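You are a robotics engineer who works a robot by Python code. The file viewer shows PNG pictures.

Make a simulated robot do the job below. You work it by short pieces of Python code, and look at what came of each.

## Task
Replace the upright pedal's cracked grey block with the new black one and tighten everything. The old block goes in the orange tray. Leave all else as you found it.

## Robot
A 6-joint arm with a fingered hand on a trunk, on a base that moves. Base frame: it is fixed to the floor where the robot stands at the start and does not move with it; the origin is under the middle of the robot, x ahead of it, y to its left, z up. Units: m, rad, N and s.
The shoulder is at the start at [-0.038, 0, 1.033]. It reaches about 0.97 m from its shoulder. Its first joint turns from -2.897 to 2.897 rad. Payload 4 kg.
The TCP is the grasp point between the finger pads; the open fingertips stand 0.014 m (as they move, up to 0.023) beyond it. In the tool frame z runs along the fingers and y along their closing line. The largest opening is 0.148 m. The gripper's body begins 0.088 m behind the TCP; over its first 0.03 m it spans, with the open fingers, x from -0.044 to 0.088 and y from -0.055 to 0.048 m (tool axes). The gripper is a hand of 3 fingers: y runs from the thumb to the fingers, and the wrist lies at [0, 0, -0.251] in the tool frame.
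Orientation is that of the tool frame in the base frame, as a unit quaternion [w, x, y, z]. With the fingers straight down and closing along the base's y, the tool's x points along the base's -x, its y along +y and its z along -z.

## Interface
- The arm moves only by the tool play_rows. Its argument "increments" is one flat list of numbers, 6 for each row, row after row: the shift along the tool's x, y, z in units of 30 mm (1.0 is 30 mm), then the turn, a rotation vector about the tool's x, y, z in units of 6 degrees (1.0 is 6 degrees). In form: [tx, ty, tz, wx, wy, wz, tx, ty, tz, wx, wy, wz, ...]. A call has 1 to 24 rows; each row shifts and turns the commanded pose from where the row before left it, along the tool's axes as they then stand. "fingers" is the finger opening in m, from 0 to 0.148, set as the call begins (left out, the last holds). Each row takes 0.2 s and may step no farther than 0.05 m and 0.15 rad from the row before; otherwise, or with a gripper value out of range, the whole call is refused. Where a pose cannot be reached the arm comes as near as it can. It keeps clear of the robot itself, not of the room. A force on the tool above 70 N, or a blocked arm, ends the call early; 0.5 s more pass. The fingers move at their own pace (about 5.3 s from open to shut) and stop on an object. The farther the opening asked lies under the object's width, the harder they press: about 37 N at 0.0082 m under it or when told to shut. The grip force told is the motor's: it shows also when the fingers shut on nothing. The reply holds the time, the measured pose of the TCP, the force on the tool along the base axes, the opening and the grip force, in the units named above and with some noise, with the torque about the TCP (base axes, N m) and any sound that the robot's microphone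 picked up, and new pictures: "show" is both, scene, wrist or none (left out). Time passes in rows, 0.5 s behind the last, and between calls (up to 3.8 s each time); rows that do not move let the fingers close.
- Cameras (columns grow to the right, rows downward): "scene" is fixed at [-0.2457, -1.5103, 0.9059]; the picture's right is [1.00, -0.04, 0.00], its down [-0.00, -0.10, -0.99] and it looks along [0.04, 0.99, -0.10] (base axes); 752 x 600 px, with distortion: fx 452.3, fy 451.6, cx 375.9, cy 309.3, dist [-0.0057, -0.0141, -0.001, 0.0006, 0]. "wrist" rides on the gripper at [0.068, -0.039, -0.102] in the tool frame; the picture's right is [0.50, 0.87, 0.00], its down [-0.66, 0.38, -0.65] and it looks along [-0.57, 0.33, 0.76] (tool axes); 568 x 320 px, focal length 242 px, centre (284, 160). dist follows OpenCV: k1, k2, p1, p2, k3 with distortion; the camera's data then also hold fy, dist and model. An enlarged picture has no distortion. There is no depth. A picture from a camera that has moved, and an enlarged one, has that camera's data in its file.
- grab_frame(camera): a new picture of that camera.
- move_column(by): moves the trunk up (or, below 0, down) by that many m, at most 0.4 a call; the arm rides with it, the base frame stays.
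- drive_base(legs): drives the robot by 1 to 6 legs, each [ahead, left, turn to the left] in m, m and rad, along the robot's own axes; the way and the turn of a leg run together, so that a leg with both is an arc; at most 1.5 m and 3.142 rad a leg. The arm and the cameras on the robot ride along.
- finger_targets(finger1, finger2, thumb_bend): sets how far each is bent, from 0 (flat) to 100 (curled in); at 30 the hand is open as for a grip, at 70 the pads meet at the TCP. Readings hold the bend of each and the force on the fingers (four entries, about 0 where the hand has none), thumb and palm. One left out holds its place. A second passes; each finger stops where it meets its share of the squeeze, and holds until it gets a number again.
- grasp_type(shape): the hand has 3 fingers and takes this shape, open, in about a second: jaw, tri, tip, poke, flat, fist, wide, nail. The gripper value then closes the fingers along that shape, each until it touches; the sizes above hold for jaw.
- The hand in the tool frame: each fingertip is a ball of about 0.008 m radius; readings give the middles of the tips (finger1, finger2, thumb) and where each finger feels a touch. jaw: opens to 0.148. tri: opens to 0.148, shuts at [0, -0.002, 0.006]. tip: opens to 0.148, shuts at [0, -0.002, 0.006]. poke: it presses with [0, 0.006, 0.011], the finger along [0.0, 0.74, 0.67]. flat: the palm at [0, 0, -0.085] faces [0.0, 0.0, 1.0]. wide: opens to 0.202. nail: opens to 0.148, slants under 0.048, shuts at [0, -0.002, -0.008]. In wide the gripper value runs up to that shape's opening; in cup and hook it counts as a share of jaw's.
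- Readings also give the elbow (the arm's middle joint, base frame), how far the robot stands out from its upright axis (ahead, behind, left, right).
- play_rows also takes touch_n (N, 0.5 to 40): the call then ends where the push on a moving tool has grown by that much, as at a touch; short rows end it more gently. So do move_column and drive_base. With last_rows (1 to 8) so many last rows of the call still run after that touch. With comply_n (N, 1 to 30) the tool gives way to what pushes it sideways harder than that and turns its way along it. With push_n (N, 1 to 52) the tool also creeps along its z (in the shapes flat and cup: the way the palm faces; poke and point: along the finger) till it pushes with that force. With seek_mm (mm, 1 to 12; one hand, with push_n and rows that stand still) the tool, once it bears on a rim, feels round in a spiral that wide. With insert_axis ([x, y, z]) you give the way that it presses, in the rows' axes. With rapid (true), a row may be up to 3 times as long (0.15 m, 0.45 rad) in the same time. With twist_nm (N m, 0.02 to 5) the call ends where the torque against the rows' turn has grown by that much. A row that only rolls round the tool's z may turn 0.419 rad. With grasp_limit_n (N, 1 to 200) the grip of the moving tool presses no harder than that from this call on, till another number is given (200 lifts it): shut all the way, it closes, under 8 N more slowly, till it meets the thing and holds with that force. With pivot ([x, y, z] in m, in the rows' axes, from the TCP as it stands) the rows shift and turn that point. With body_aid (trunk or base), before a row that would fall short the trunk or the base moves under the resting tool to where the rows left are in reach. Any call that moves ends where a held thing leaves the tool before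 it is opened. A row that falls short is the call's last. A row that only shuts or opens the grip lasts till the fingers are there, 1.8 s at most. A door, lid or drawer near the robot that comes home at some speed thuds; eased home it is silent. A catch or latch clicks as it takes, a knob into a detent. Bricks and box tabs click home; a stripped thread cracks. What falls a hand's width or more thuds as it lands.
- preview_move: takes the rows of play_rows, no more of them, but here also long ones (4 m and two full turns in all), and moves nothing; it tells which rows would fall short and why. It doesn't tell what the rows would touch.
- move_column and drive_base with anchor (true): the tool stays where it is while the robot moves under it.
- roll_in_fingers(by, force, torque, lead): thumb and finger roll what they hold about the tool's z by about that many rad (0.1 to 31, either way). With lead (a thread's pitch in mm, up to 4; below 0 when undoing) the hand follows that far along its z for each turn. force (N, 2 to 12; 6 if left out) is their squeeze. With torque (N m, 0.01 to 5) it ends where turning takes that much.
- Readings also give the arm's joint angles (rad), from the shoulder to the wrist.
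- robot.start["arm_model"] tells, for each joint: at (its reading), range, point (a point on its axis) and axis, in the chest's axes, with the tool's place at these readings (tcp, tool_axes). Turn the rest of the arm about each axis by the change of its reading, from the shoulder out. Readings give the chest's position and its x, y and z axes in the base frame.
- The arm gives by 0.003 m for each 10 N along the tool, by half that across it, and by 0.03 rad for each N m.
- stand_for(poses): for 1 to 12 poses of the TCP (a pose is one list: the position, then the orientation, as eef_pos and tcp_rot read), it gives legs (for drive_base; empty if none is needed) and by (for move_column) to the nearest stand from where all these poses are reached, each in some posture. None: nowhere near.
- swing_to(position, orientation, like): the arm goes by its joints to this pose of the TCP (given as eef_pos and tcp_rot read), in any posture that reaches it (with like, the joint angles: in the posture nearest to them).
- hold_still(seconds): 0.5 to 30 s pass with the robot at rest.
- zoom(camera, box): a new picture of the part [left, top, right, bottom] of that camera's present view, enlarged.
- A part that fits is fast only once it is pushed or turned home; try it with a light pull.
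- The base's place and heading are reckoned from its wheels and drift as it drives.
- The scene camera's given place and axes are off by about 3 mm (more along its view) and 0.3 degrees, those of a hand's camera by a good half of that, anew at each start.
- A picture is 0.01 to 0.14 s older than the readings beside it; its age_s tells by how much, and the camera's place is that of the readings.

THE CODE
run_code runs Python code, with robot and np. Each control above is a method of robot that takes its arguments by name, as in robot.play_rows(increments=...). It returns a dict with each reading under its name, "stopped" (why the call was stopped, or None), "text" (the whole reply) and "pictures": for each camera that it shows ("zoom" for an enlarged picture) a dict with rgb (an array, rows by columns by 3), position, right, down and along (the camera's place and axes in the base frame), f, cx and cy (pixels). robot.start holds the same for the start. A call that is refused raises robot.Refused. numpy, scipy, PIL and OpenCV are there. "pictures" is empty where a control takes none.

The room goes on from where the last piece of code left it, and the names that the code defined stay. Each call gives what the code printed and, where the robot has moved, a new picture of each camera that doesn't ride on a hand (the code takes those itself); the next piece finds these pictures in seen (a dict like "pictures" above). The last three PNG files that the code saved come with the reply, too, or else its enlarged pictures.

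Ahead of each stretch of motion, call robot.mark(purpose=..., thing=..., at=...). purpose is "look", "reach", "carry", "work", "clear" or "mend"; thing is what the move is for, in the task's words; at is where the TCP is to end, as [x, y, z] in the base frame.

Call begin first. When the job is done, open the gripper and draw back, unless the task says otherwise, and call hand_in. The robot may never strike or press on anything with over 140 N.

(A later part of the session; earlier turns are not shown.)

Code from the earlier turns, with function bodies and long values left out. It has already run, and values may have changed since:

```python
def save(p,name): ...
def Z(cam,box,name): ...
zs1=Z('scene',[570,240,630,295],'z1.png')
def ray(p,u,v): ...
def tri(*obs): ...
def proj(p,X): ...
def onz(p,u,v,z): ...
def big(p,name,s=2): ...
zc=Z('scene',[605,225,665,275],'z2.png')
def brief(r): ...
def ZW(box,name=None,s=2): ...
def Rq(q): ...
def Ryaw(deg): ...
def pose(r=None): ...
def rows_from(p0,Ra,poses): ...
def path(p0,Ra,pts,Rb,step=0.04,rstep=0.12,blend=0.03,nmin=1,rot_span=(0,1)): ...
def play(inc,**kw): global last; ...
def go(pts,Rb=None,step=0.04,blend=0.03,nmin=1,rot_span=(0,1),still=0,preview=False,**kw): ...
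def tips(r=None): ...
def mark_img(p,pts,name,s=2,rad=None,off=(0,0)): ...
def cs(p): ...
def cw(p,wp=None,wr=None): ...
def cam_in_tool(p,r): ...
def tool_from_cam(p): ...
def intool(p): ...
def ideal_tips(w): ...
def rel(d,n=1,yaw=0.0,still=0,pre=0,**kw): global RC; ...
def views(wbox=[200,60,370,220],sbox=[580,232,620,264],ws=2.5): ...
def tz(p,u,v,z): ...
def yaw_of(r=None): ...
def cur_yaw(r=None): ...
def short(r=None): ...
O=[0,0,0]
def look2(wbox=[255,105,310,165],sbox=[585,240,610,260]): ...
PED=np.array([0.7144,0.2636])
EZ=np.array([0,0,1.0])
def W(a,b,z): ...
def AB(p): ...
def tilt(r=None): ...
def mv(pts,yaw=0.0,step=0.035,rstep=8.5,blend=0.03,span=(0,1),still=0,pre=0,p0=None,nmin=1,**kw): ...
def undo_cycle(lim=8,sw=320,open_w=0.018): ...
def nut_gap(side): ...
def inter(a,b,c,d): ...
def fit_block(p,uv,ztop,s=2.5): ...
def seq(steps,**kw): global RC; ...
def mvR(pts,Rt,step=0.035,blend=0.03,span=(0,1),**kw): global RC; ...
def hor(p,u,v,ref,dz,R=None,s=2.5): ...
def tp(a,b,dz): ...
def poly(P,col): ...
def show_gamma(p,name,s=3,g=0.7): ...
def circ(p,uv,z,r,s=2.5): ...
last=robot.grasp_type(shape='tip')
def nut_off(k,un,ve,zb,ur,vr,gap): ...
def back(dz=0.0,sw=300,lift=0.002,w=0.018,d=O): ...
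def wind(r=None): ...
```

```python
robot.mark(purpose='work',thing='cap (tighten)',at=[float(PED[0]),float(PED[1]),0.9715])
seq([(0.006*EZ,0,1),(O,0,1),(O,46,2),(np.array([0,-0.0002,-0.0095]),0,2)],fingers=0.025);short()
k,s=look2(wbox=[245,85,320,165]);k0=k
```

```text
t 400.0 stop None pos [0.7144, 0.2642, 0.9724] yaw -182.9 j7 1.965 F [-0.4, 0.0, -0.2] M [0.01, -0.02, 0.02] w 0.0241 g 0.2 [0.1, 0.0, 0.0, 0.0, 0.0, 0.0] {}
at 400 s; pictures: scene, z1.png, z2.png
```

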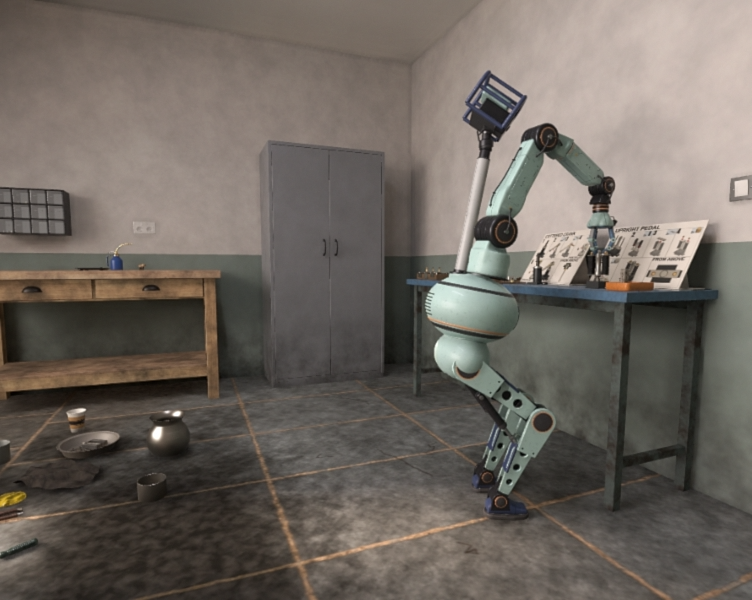

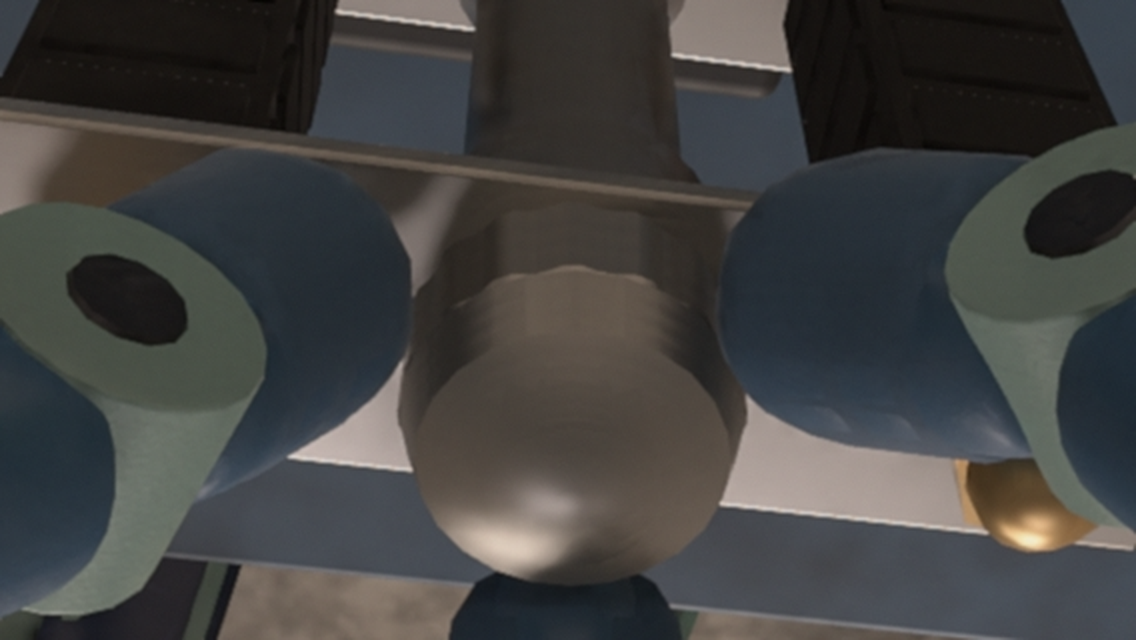

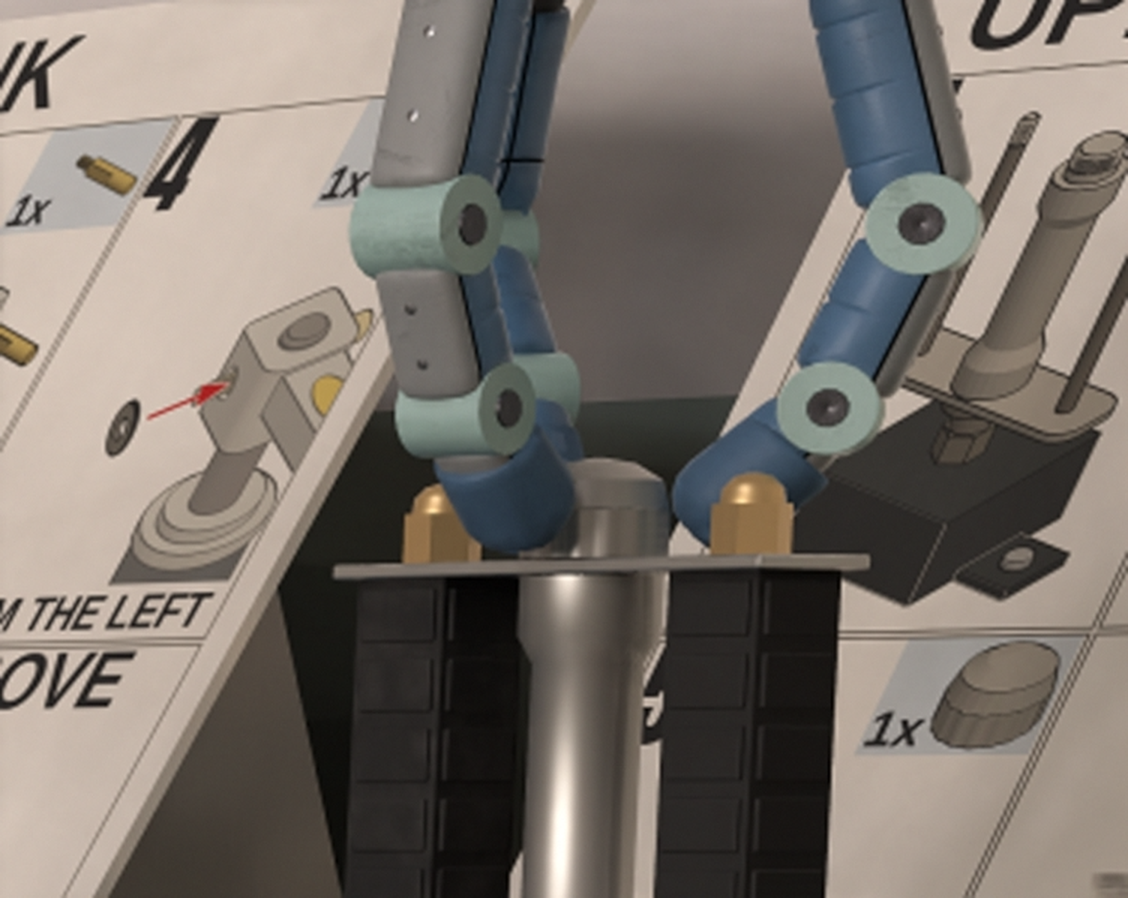

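```python
s0=s
seq([(O,0,4),(O,-27,5),(O,0,3)],fingers=0.0,grasp_limit_n=18,twist_nm=0.28);short();print(last['fingertips'],last['touch'],wind())
k,s=look2(wbox=[245,85,320,165])
```

```text
t 404.3 stop None pos [0.7155, 0.2627, 0.9723] yaw -209.3 j7 2.424 F [0.65, 2.37, 3.48] M [-0.04, -0.03, 0.28] w 0.0175 g 18.1 [16.9, 17.9, 0.0, 0.1, 15.8, 0.0] {}
[[0.0145, 0.0066, 0.005], [-0.0141, 0.0077, 0.0049], [-0.0004, -0.0152, 0.0047]] [[0.0101, 0.0053, 0.0074], [-0.0098, 0.0054, 0.0075], [-0.0011, -0.0095, 0.0074]] 0.5763000000000005
at 404 s; pictures: scene, z1.png, z2.png
```

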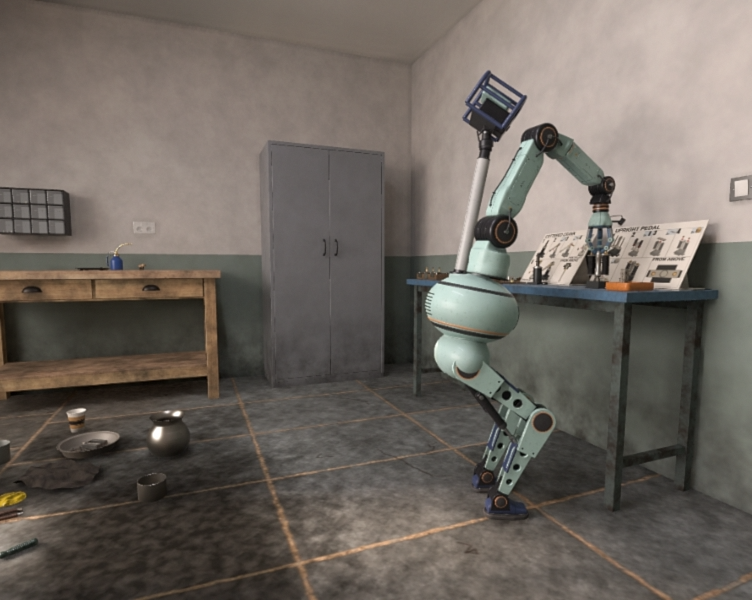

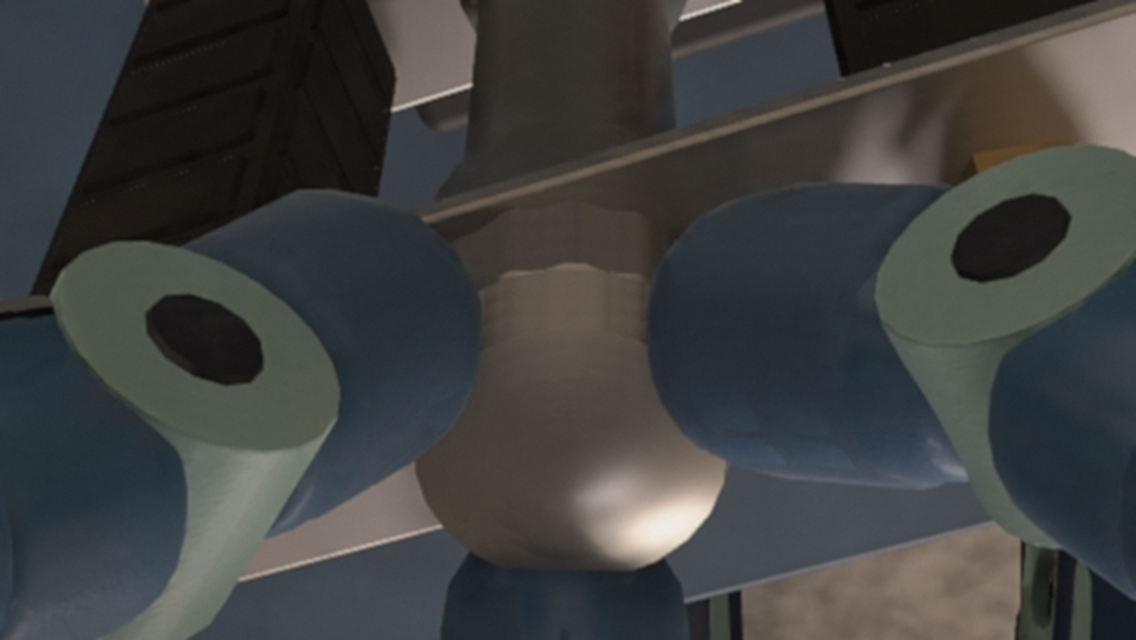

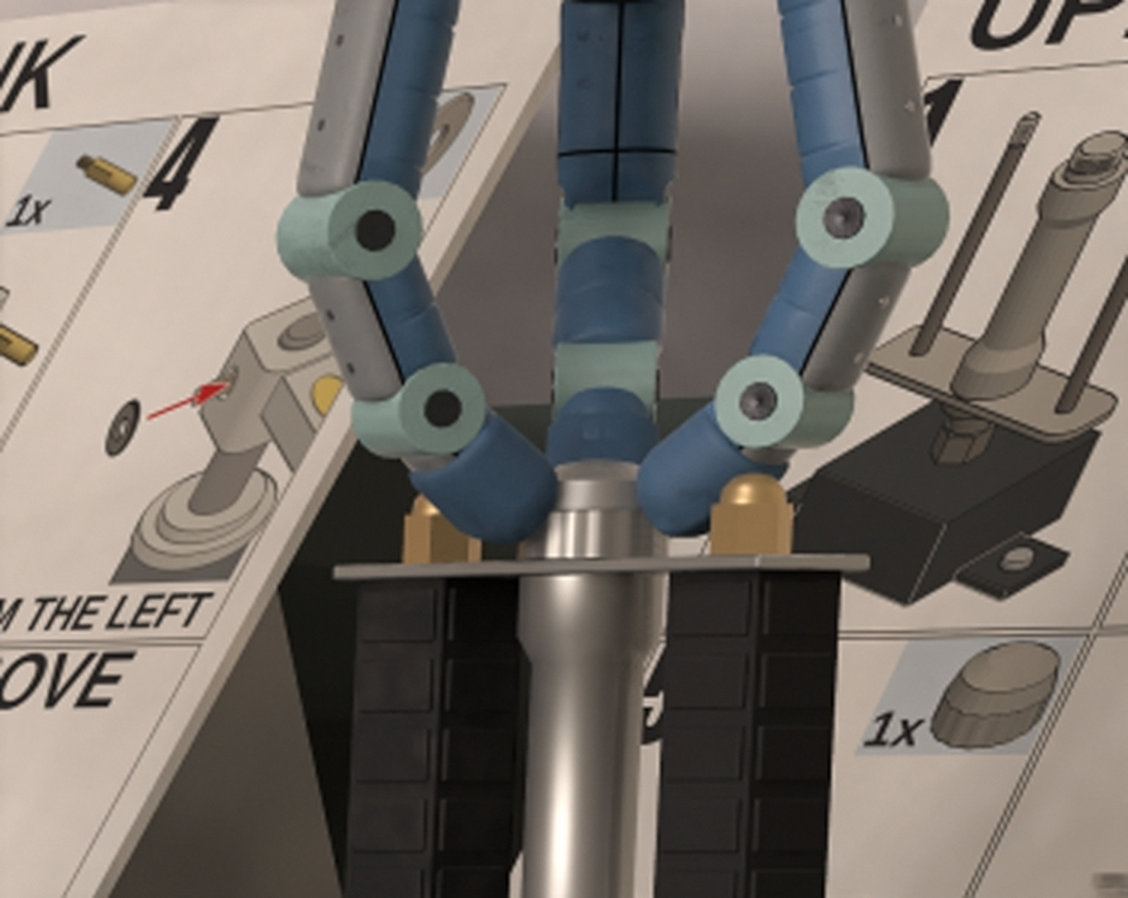

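```python
robot.mark(purpose='clear',thing='cap',at=[0.685,0.2636,1.115])
seq([(0.003*EZ,0,1),(0.008*EZ,0,1),(0.02*EZ,0,1),(np.array([-0.03,0,0.112]),0,4)],fingers=0.04,grasp_limit_n=8);short()
s=robot.zoom(camera='scene',box=[575,245,625,295])['pictures']['zoom'];big(s,'z2.png',1.5)
g=robot.grab_frame(camera='wrist')['pictures']['wrist'];big(g,'z1.png',2)
s3=robot.zoom(camera='scene',box=[505,205,725,315])['pictures']['zoom'];big(s3,'z3.png',1.5)
```

```text
t 406.2 stop None pos [0.6849, 0.2632, 1.1138] yaw -209.7 j7 2.449 F [-0.7, 0.9, 0.0] M [0.01, -0.03, -0.01] w 0.0394 g 0.1 [0.0, 0.0, 0.1, 0.0, 0.1, 0.1] {}
at 406 s; pictures: scene, z2.png, z1.png, z3.png
```

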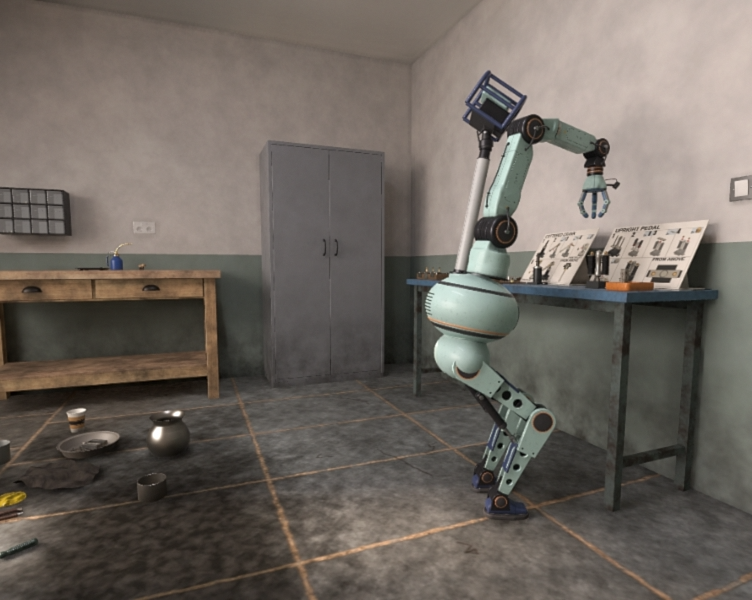

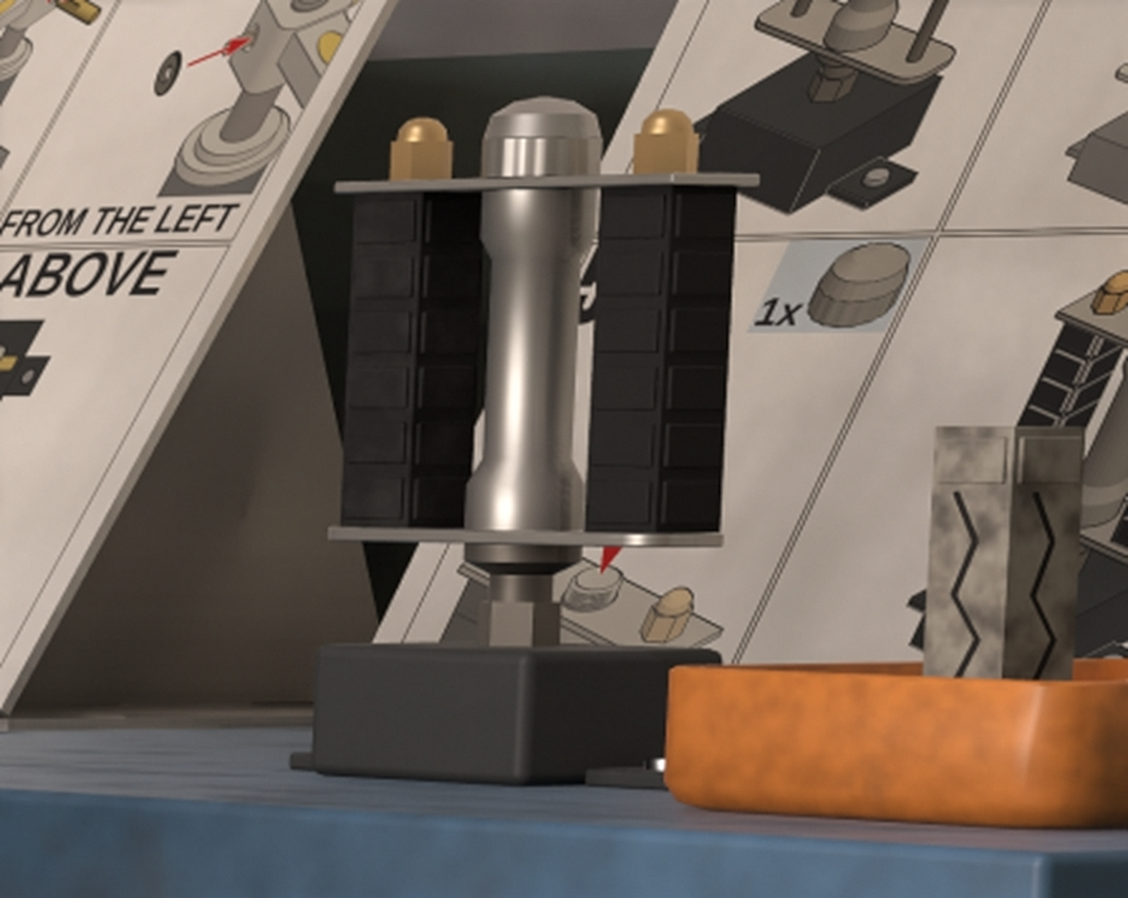

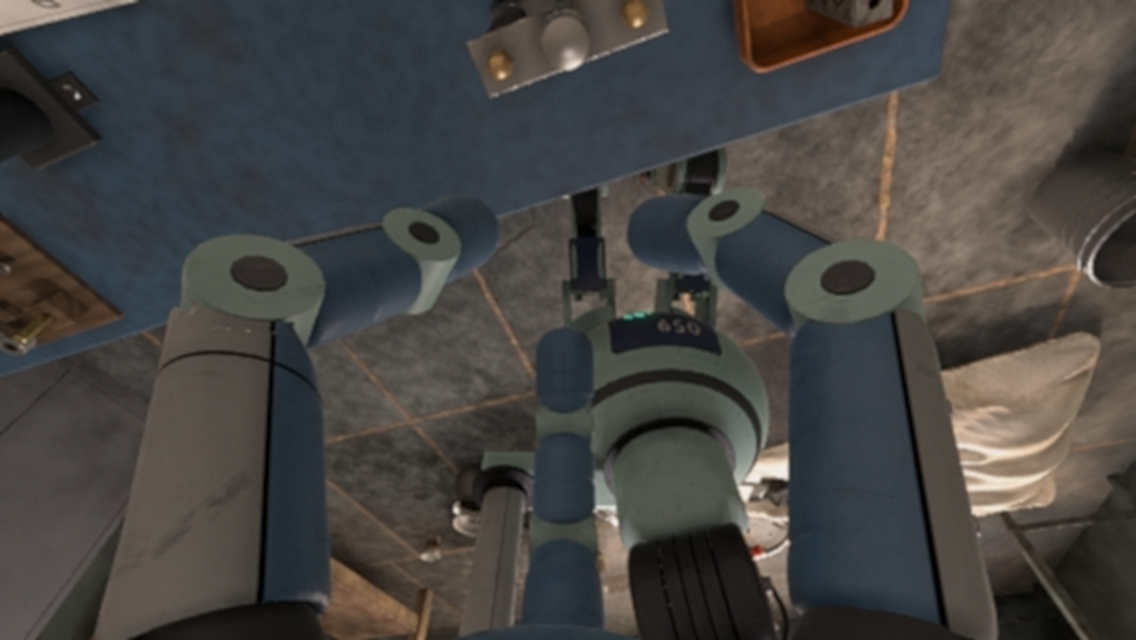

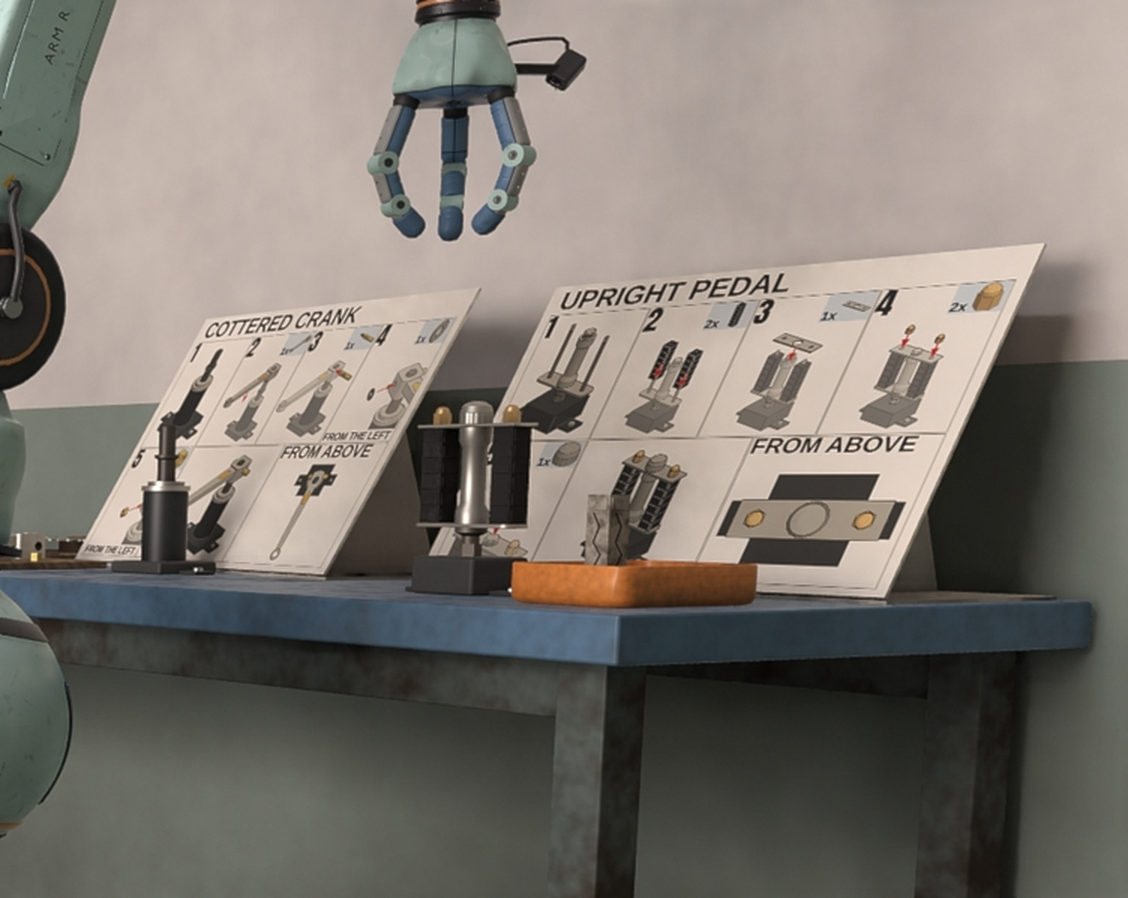

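```python
from PIL import Image
s1=robot.zoom(camera='scene',box=[585,240,610,260])['pictures']['zoom']
a=np.asarray(s0['rgb'])[295:395,240:560];b=np.asarray(s1['rgb'])[295:395,240:560]
Image.fromarray(np.vstack([a,b]).astype(np.uint8)).resize((1280,800),Image.BICUBIC).save('z1.png')
A=np.asarray(robot.start['pictures']['scene']['rgb']);B=np.asarray(robot.grab_frame(camera='scene')['pictures']['scene']['rgb'])
Image.fromarray(np.hstack([A,B]).astype(np.uint8)).save('z2.png')
Image.fromarray(np.vstack([A[205:315,400:730],B[205:315,400:730]]).astype(np.uint8)).resize((1320,880),Image.BICUBIC).save('z3.png')
```

```text
at 406 s; pictures: z1.png, z2.png, z3.png
```

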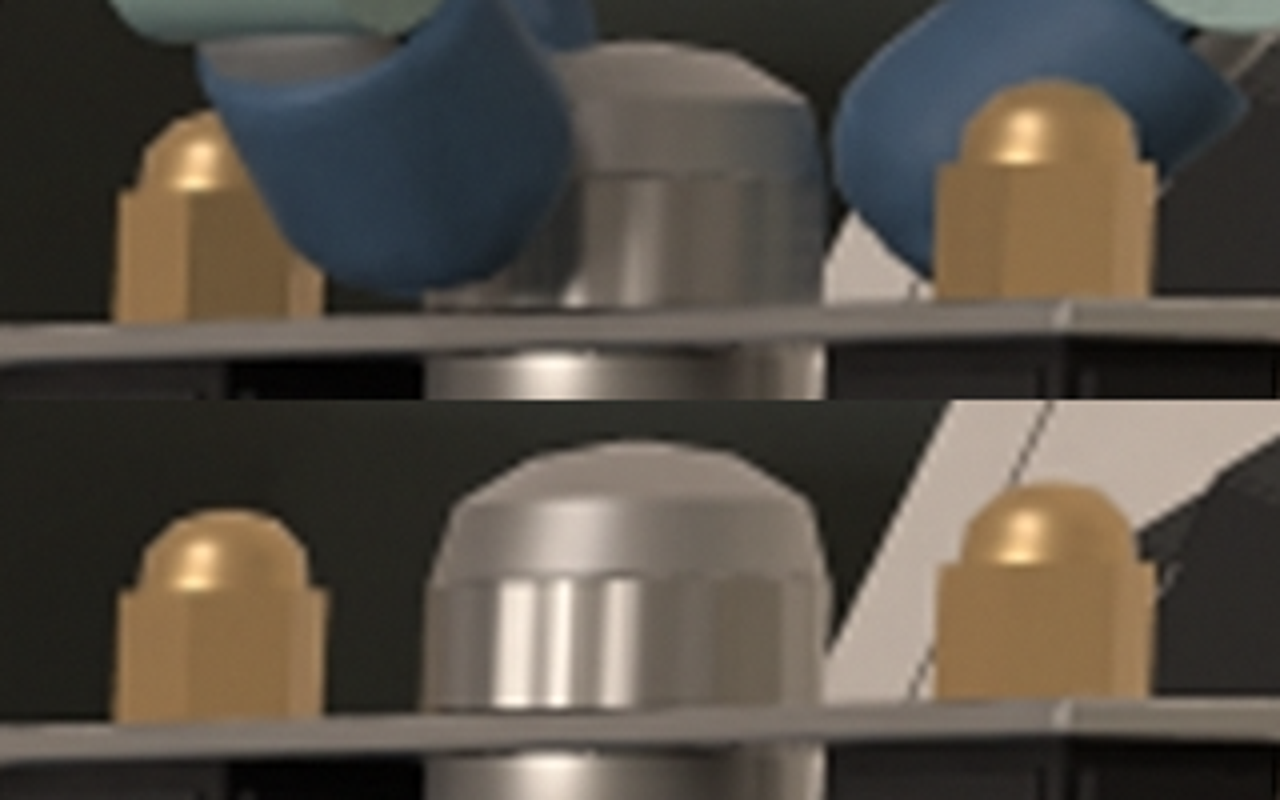

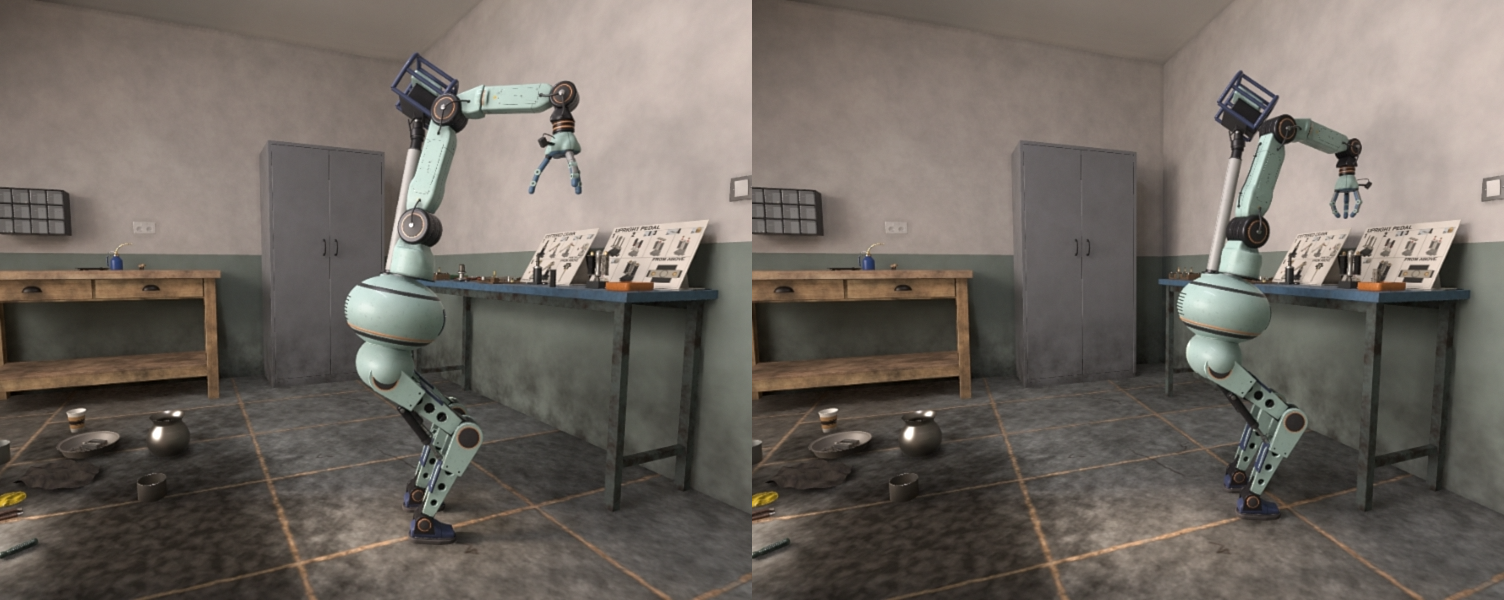

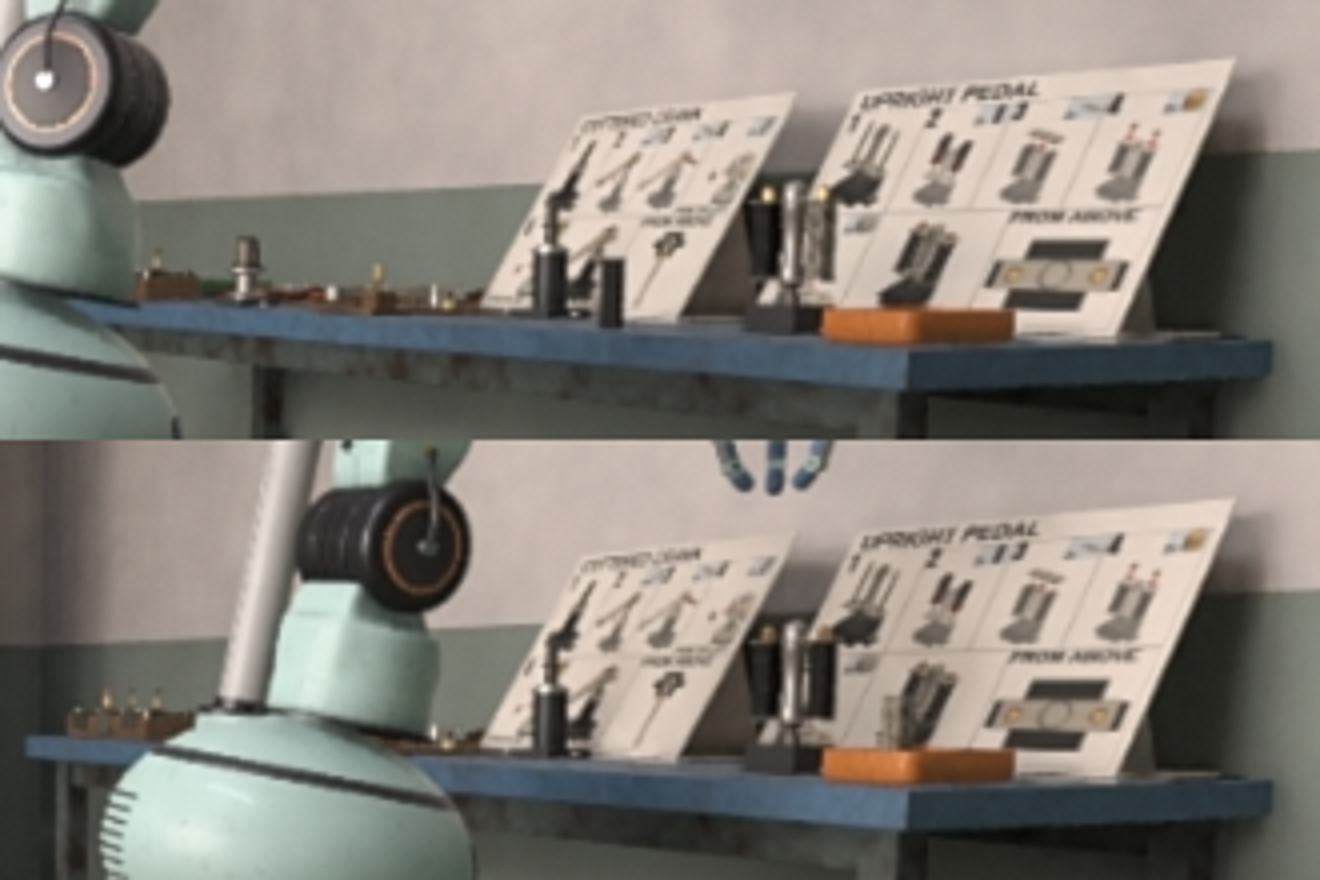

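```python
import os,glob,time
found=[]
def scan(n,v,d=0):
    if isinstance(v,dict):
        if 'rgb' in v and 'position' in v:
            if abs(v['position'][1]+1.51)<0.05: found.append((n,v))
        elif d<3:
            for kk,vv in v.items(): scan(n+'/'+str(kk),vv,d+1)
    elif isinstance(v,(list,tuple)) and d<2 and len(v)<30:
        for i,vv in enumerate(v): scan(n+'[%d]'%i,vv,d+1)
for n,v in list(globals().items()):
    if not n.startswith('__') and n not in('found',): scan(n,v)
print([(n,round(v['f'])) for n,v in found])
print([(f,int(time.time()-os.path.getmtime(f))) for f in glob.glob('*.png')])
ims=[Image.fromarray(np.asarray(v['rgb']).astype(np.uint8)).resize((300,240)) for n,v in found if v['f']>1000]
M=Image.new('RGB',(1500,240*((len(ims)+4)//5)))
for i,m in enumerate(ims): M.paste(m,(300*(i%5),240*(i//5)))
M.save('zz.png');print([n for n,v in found if v['f']>1000])
```

```text
[('seen/scene', 452), ('zs1', 4907), ('zs2', 4845), ('zs3', 2834), ('z0', 1459), ('zh', 2684), ('zc', 5386), ('zc2', 3841), ('hs1', 3822), ('s', 5395), ('sd1', 6807), ('se1', 5202), ('sf1', 6807), ('sf2', 6807), ('sf3', 6807), ('s_refG', 6807), ('sf4', 6807), ('st_', 5427), ('sf5', 6807), ('sf6', 6807), ('sf7', 6807), ('sf8', 6807), ('sf9', 6807), ('sf10', 6807), ('sf11', 6807), ('sg1', 6113), ('sg2', 6113), ('sg3', 6113), ('sh1', 6273), ('st2', 5427), ('sh2', 6273), ('sh3', 6273), ('si1', 4810), ('sj1', 5754), ('sj2', 5754), ('sj3', 6273), ('sj5', 6273), ('sj6', 6273), ('sg4', 6113), ('sg5', 6113), ('sg6', 6113), ('sm1', 6807), ('sm3', 6807), ('sm4', 6807), ('sn1', 6807), ('sn3', 6807), ('s_', 6807), ('s0', 6807), ('s3', 1526), ('s1', 6807)]
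[('w.png', 2077), ('z3.png', 12), ('z1.png', 13), ('z2.png', 12)]
['zs1', 'zs2', 'zs3', 'z0', 'zh', 'zc', 'zc2', 'hs1', 's', 'sd1', 'se1', 'sf1', 'sf2', 'sf3', 's_refG', 'sf4', 'st_', 'sf5', 'sf6', 'sf7', 'sf8', 'sf9', 'sf10', 'sf11', 'sg1', 'sg2', 'sg3', 'sh1', 'st2', 'sh2', 'sh3', 'si1', 'sj1', 'sj2', 'sj3', 'sj5', 'sj6', 'sg4', 'sg5', 'sg6', 'sm1', 'sm3', 'sm4', 'sn1', 'sn3', 's_', 's0', 's3', 's1']
at 406 s; pictures: none, as the robot has not moved
```

```python
import cv2
def KR(p):
    return np.array([[p['f'],0,p['cx']],[0,p.get('fy',p['f']),p['cy']],[0,0,1]])@np.array([p['right'],p['down'],p['along']])
def warp(p):
    T=np.array([[4,0,-240*4],[0,4,-295*4],[0,0,1.]])
    H=T@KR(s1)@np.linalg.inv(KR(p))
    return cv2.warpPerspective(np.asarray(p['rgb']).astype(np.uint8),H,(1280,380),flags=cv2.INTER_CUBIC)
Image.fromarray(np.vstack([warp(zs1),warp(zc),warp(s1)])).save('z1.png')
```

```text
at 406 s; pictures: z1.png
```

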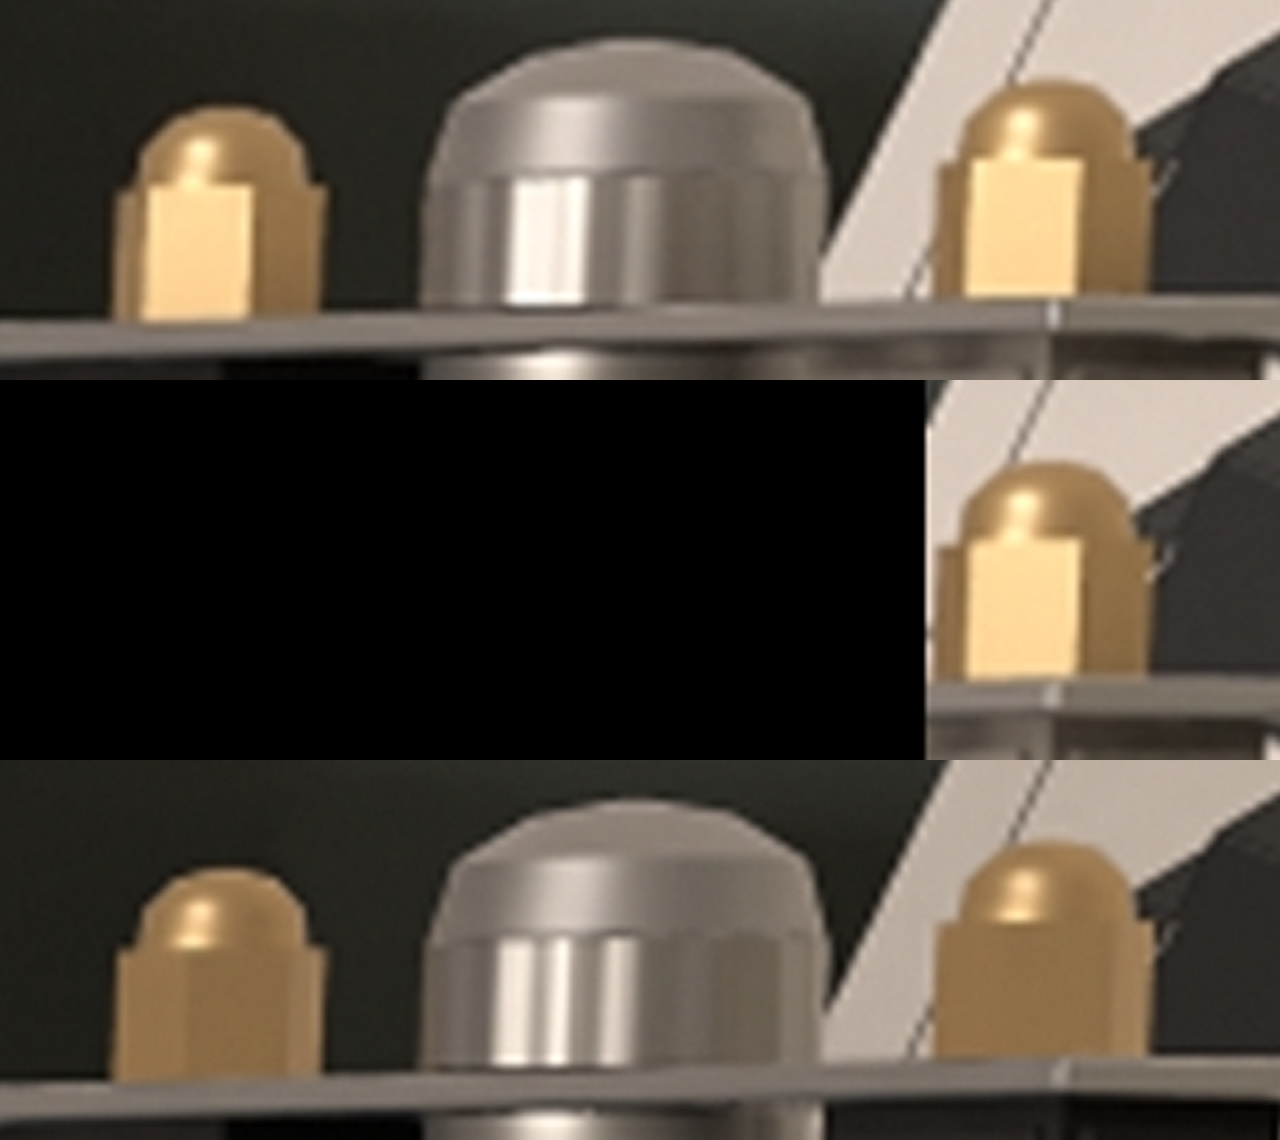

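Request:
hand_in()

```text
Handed in.
```

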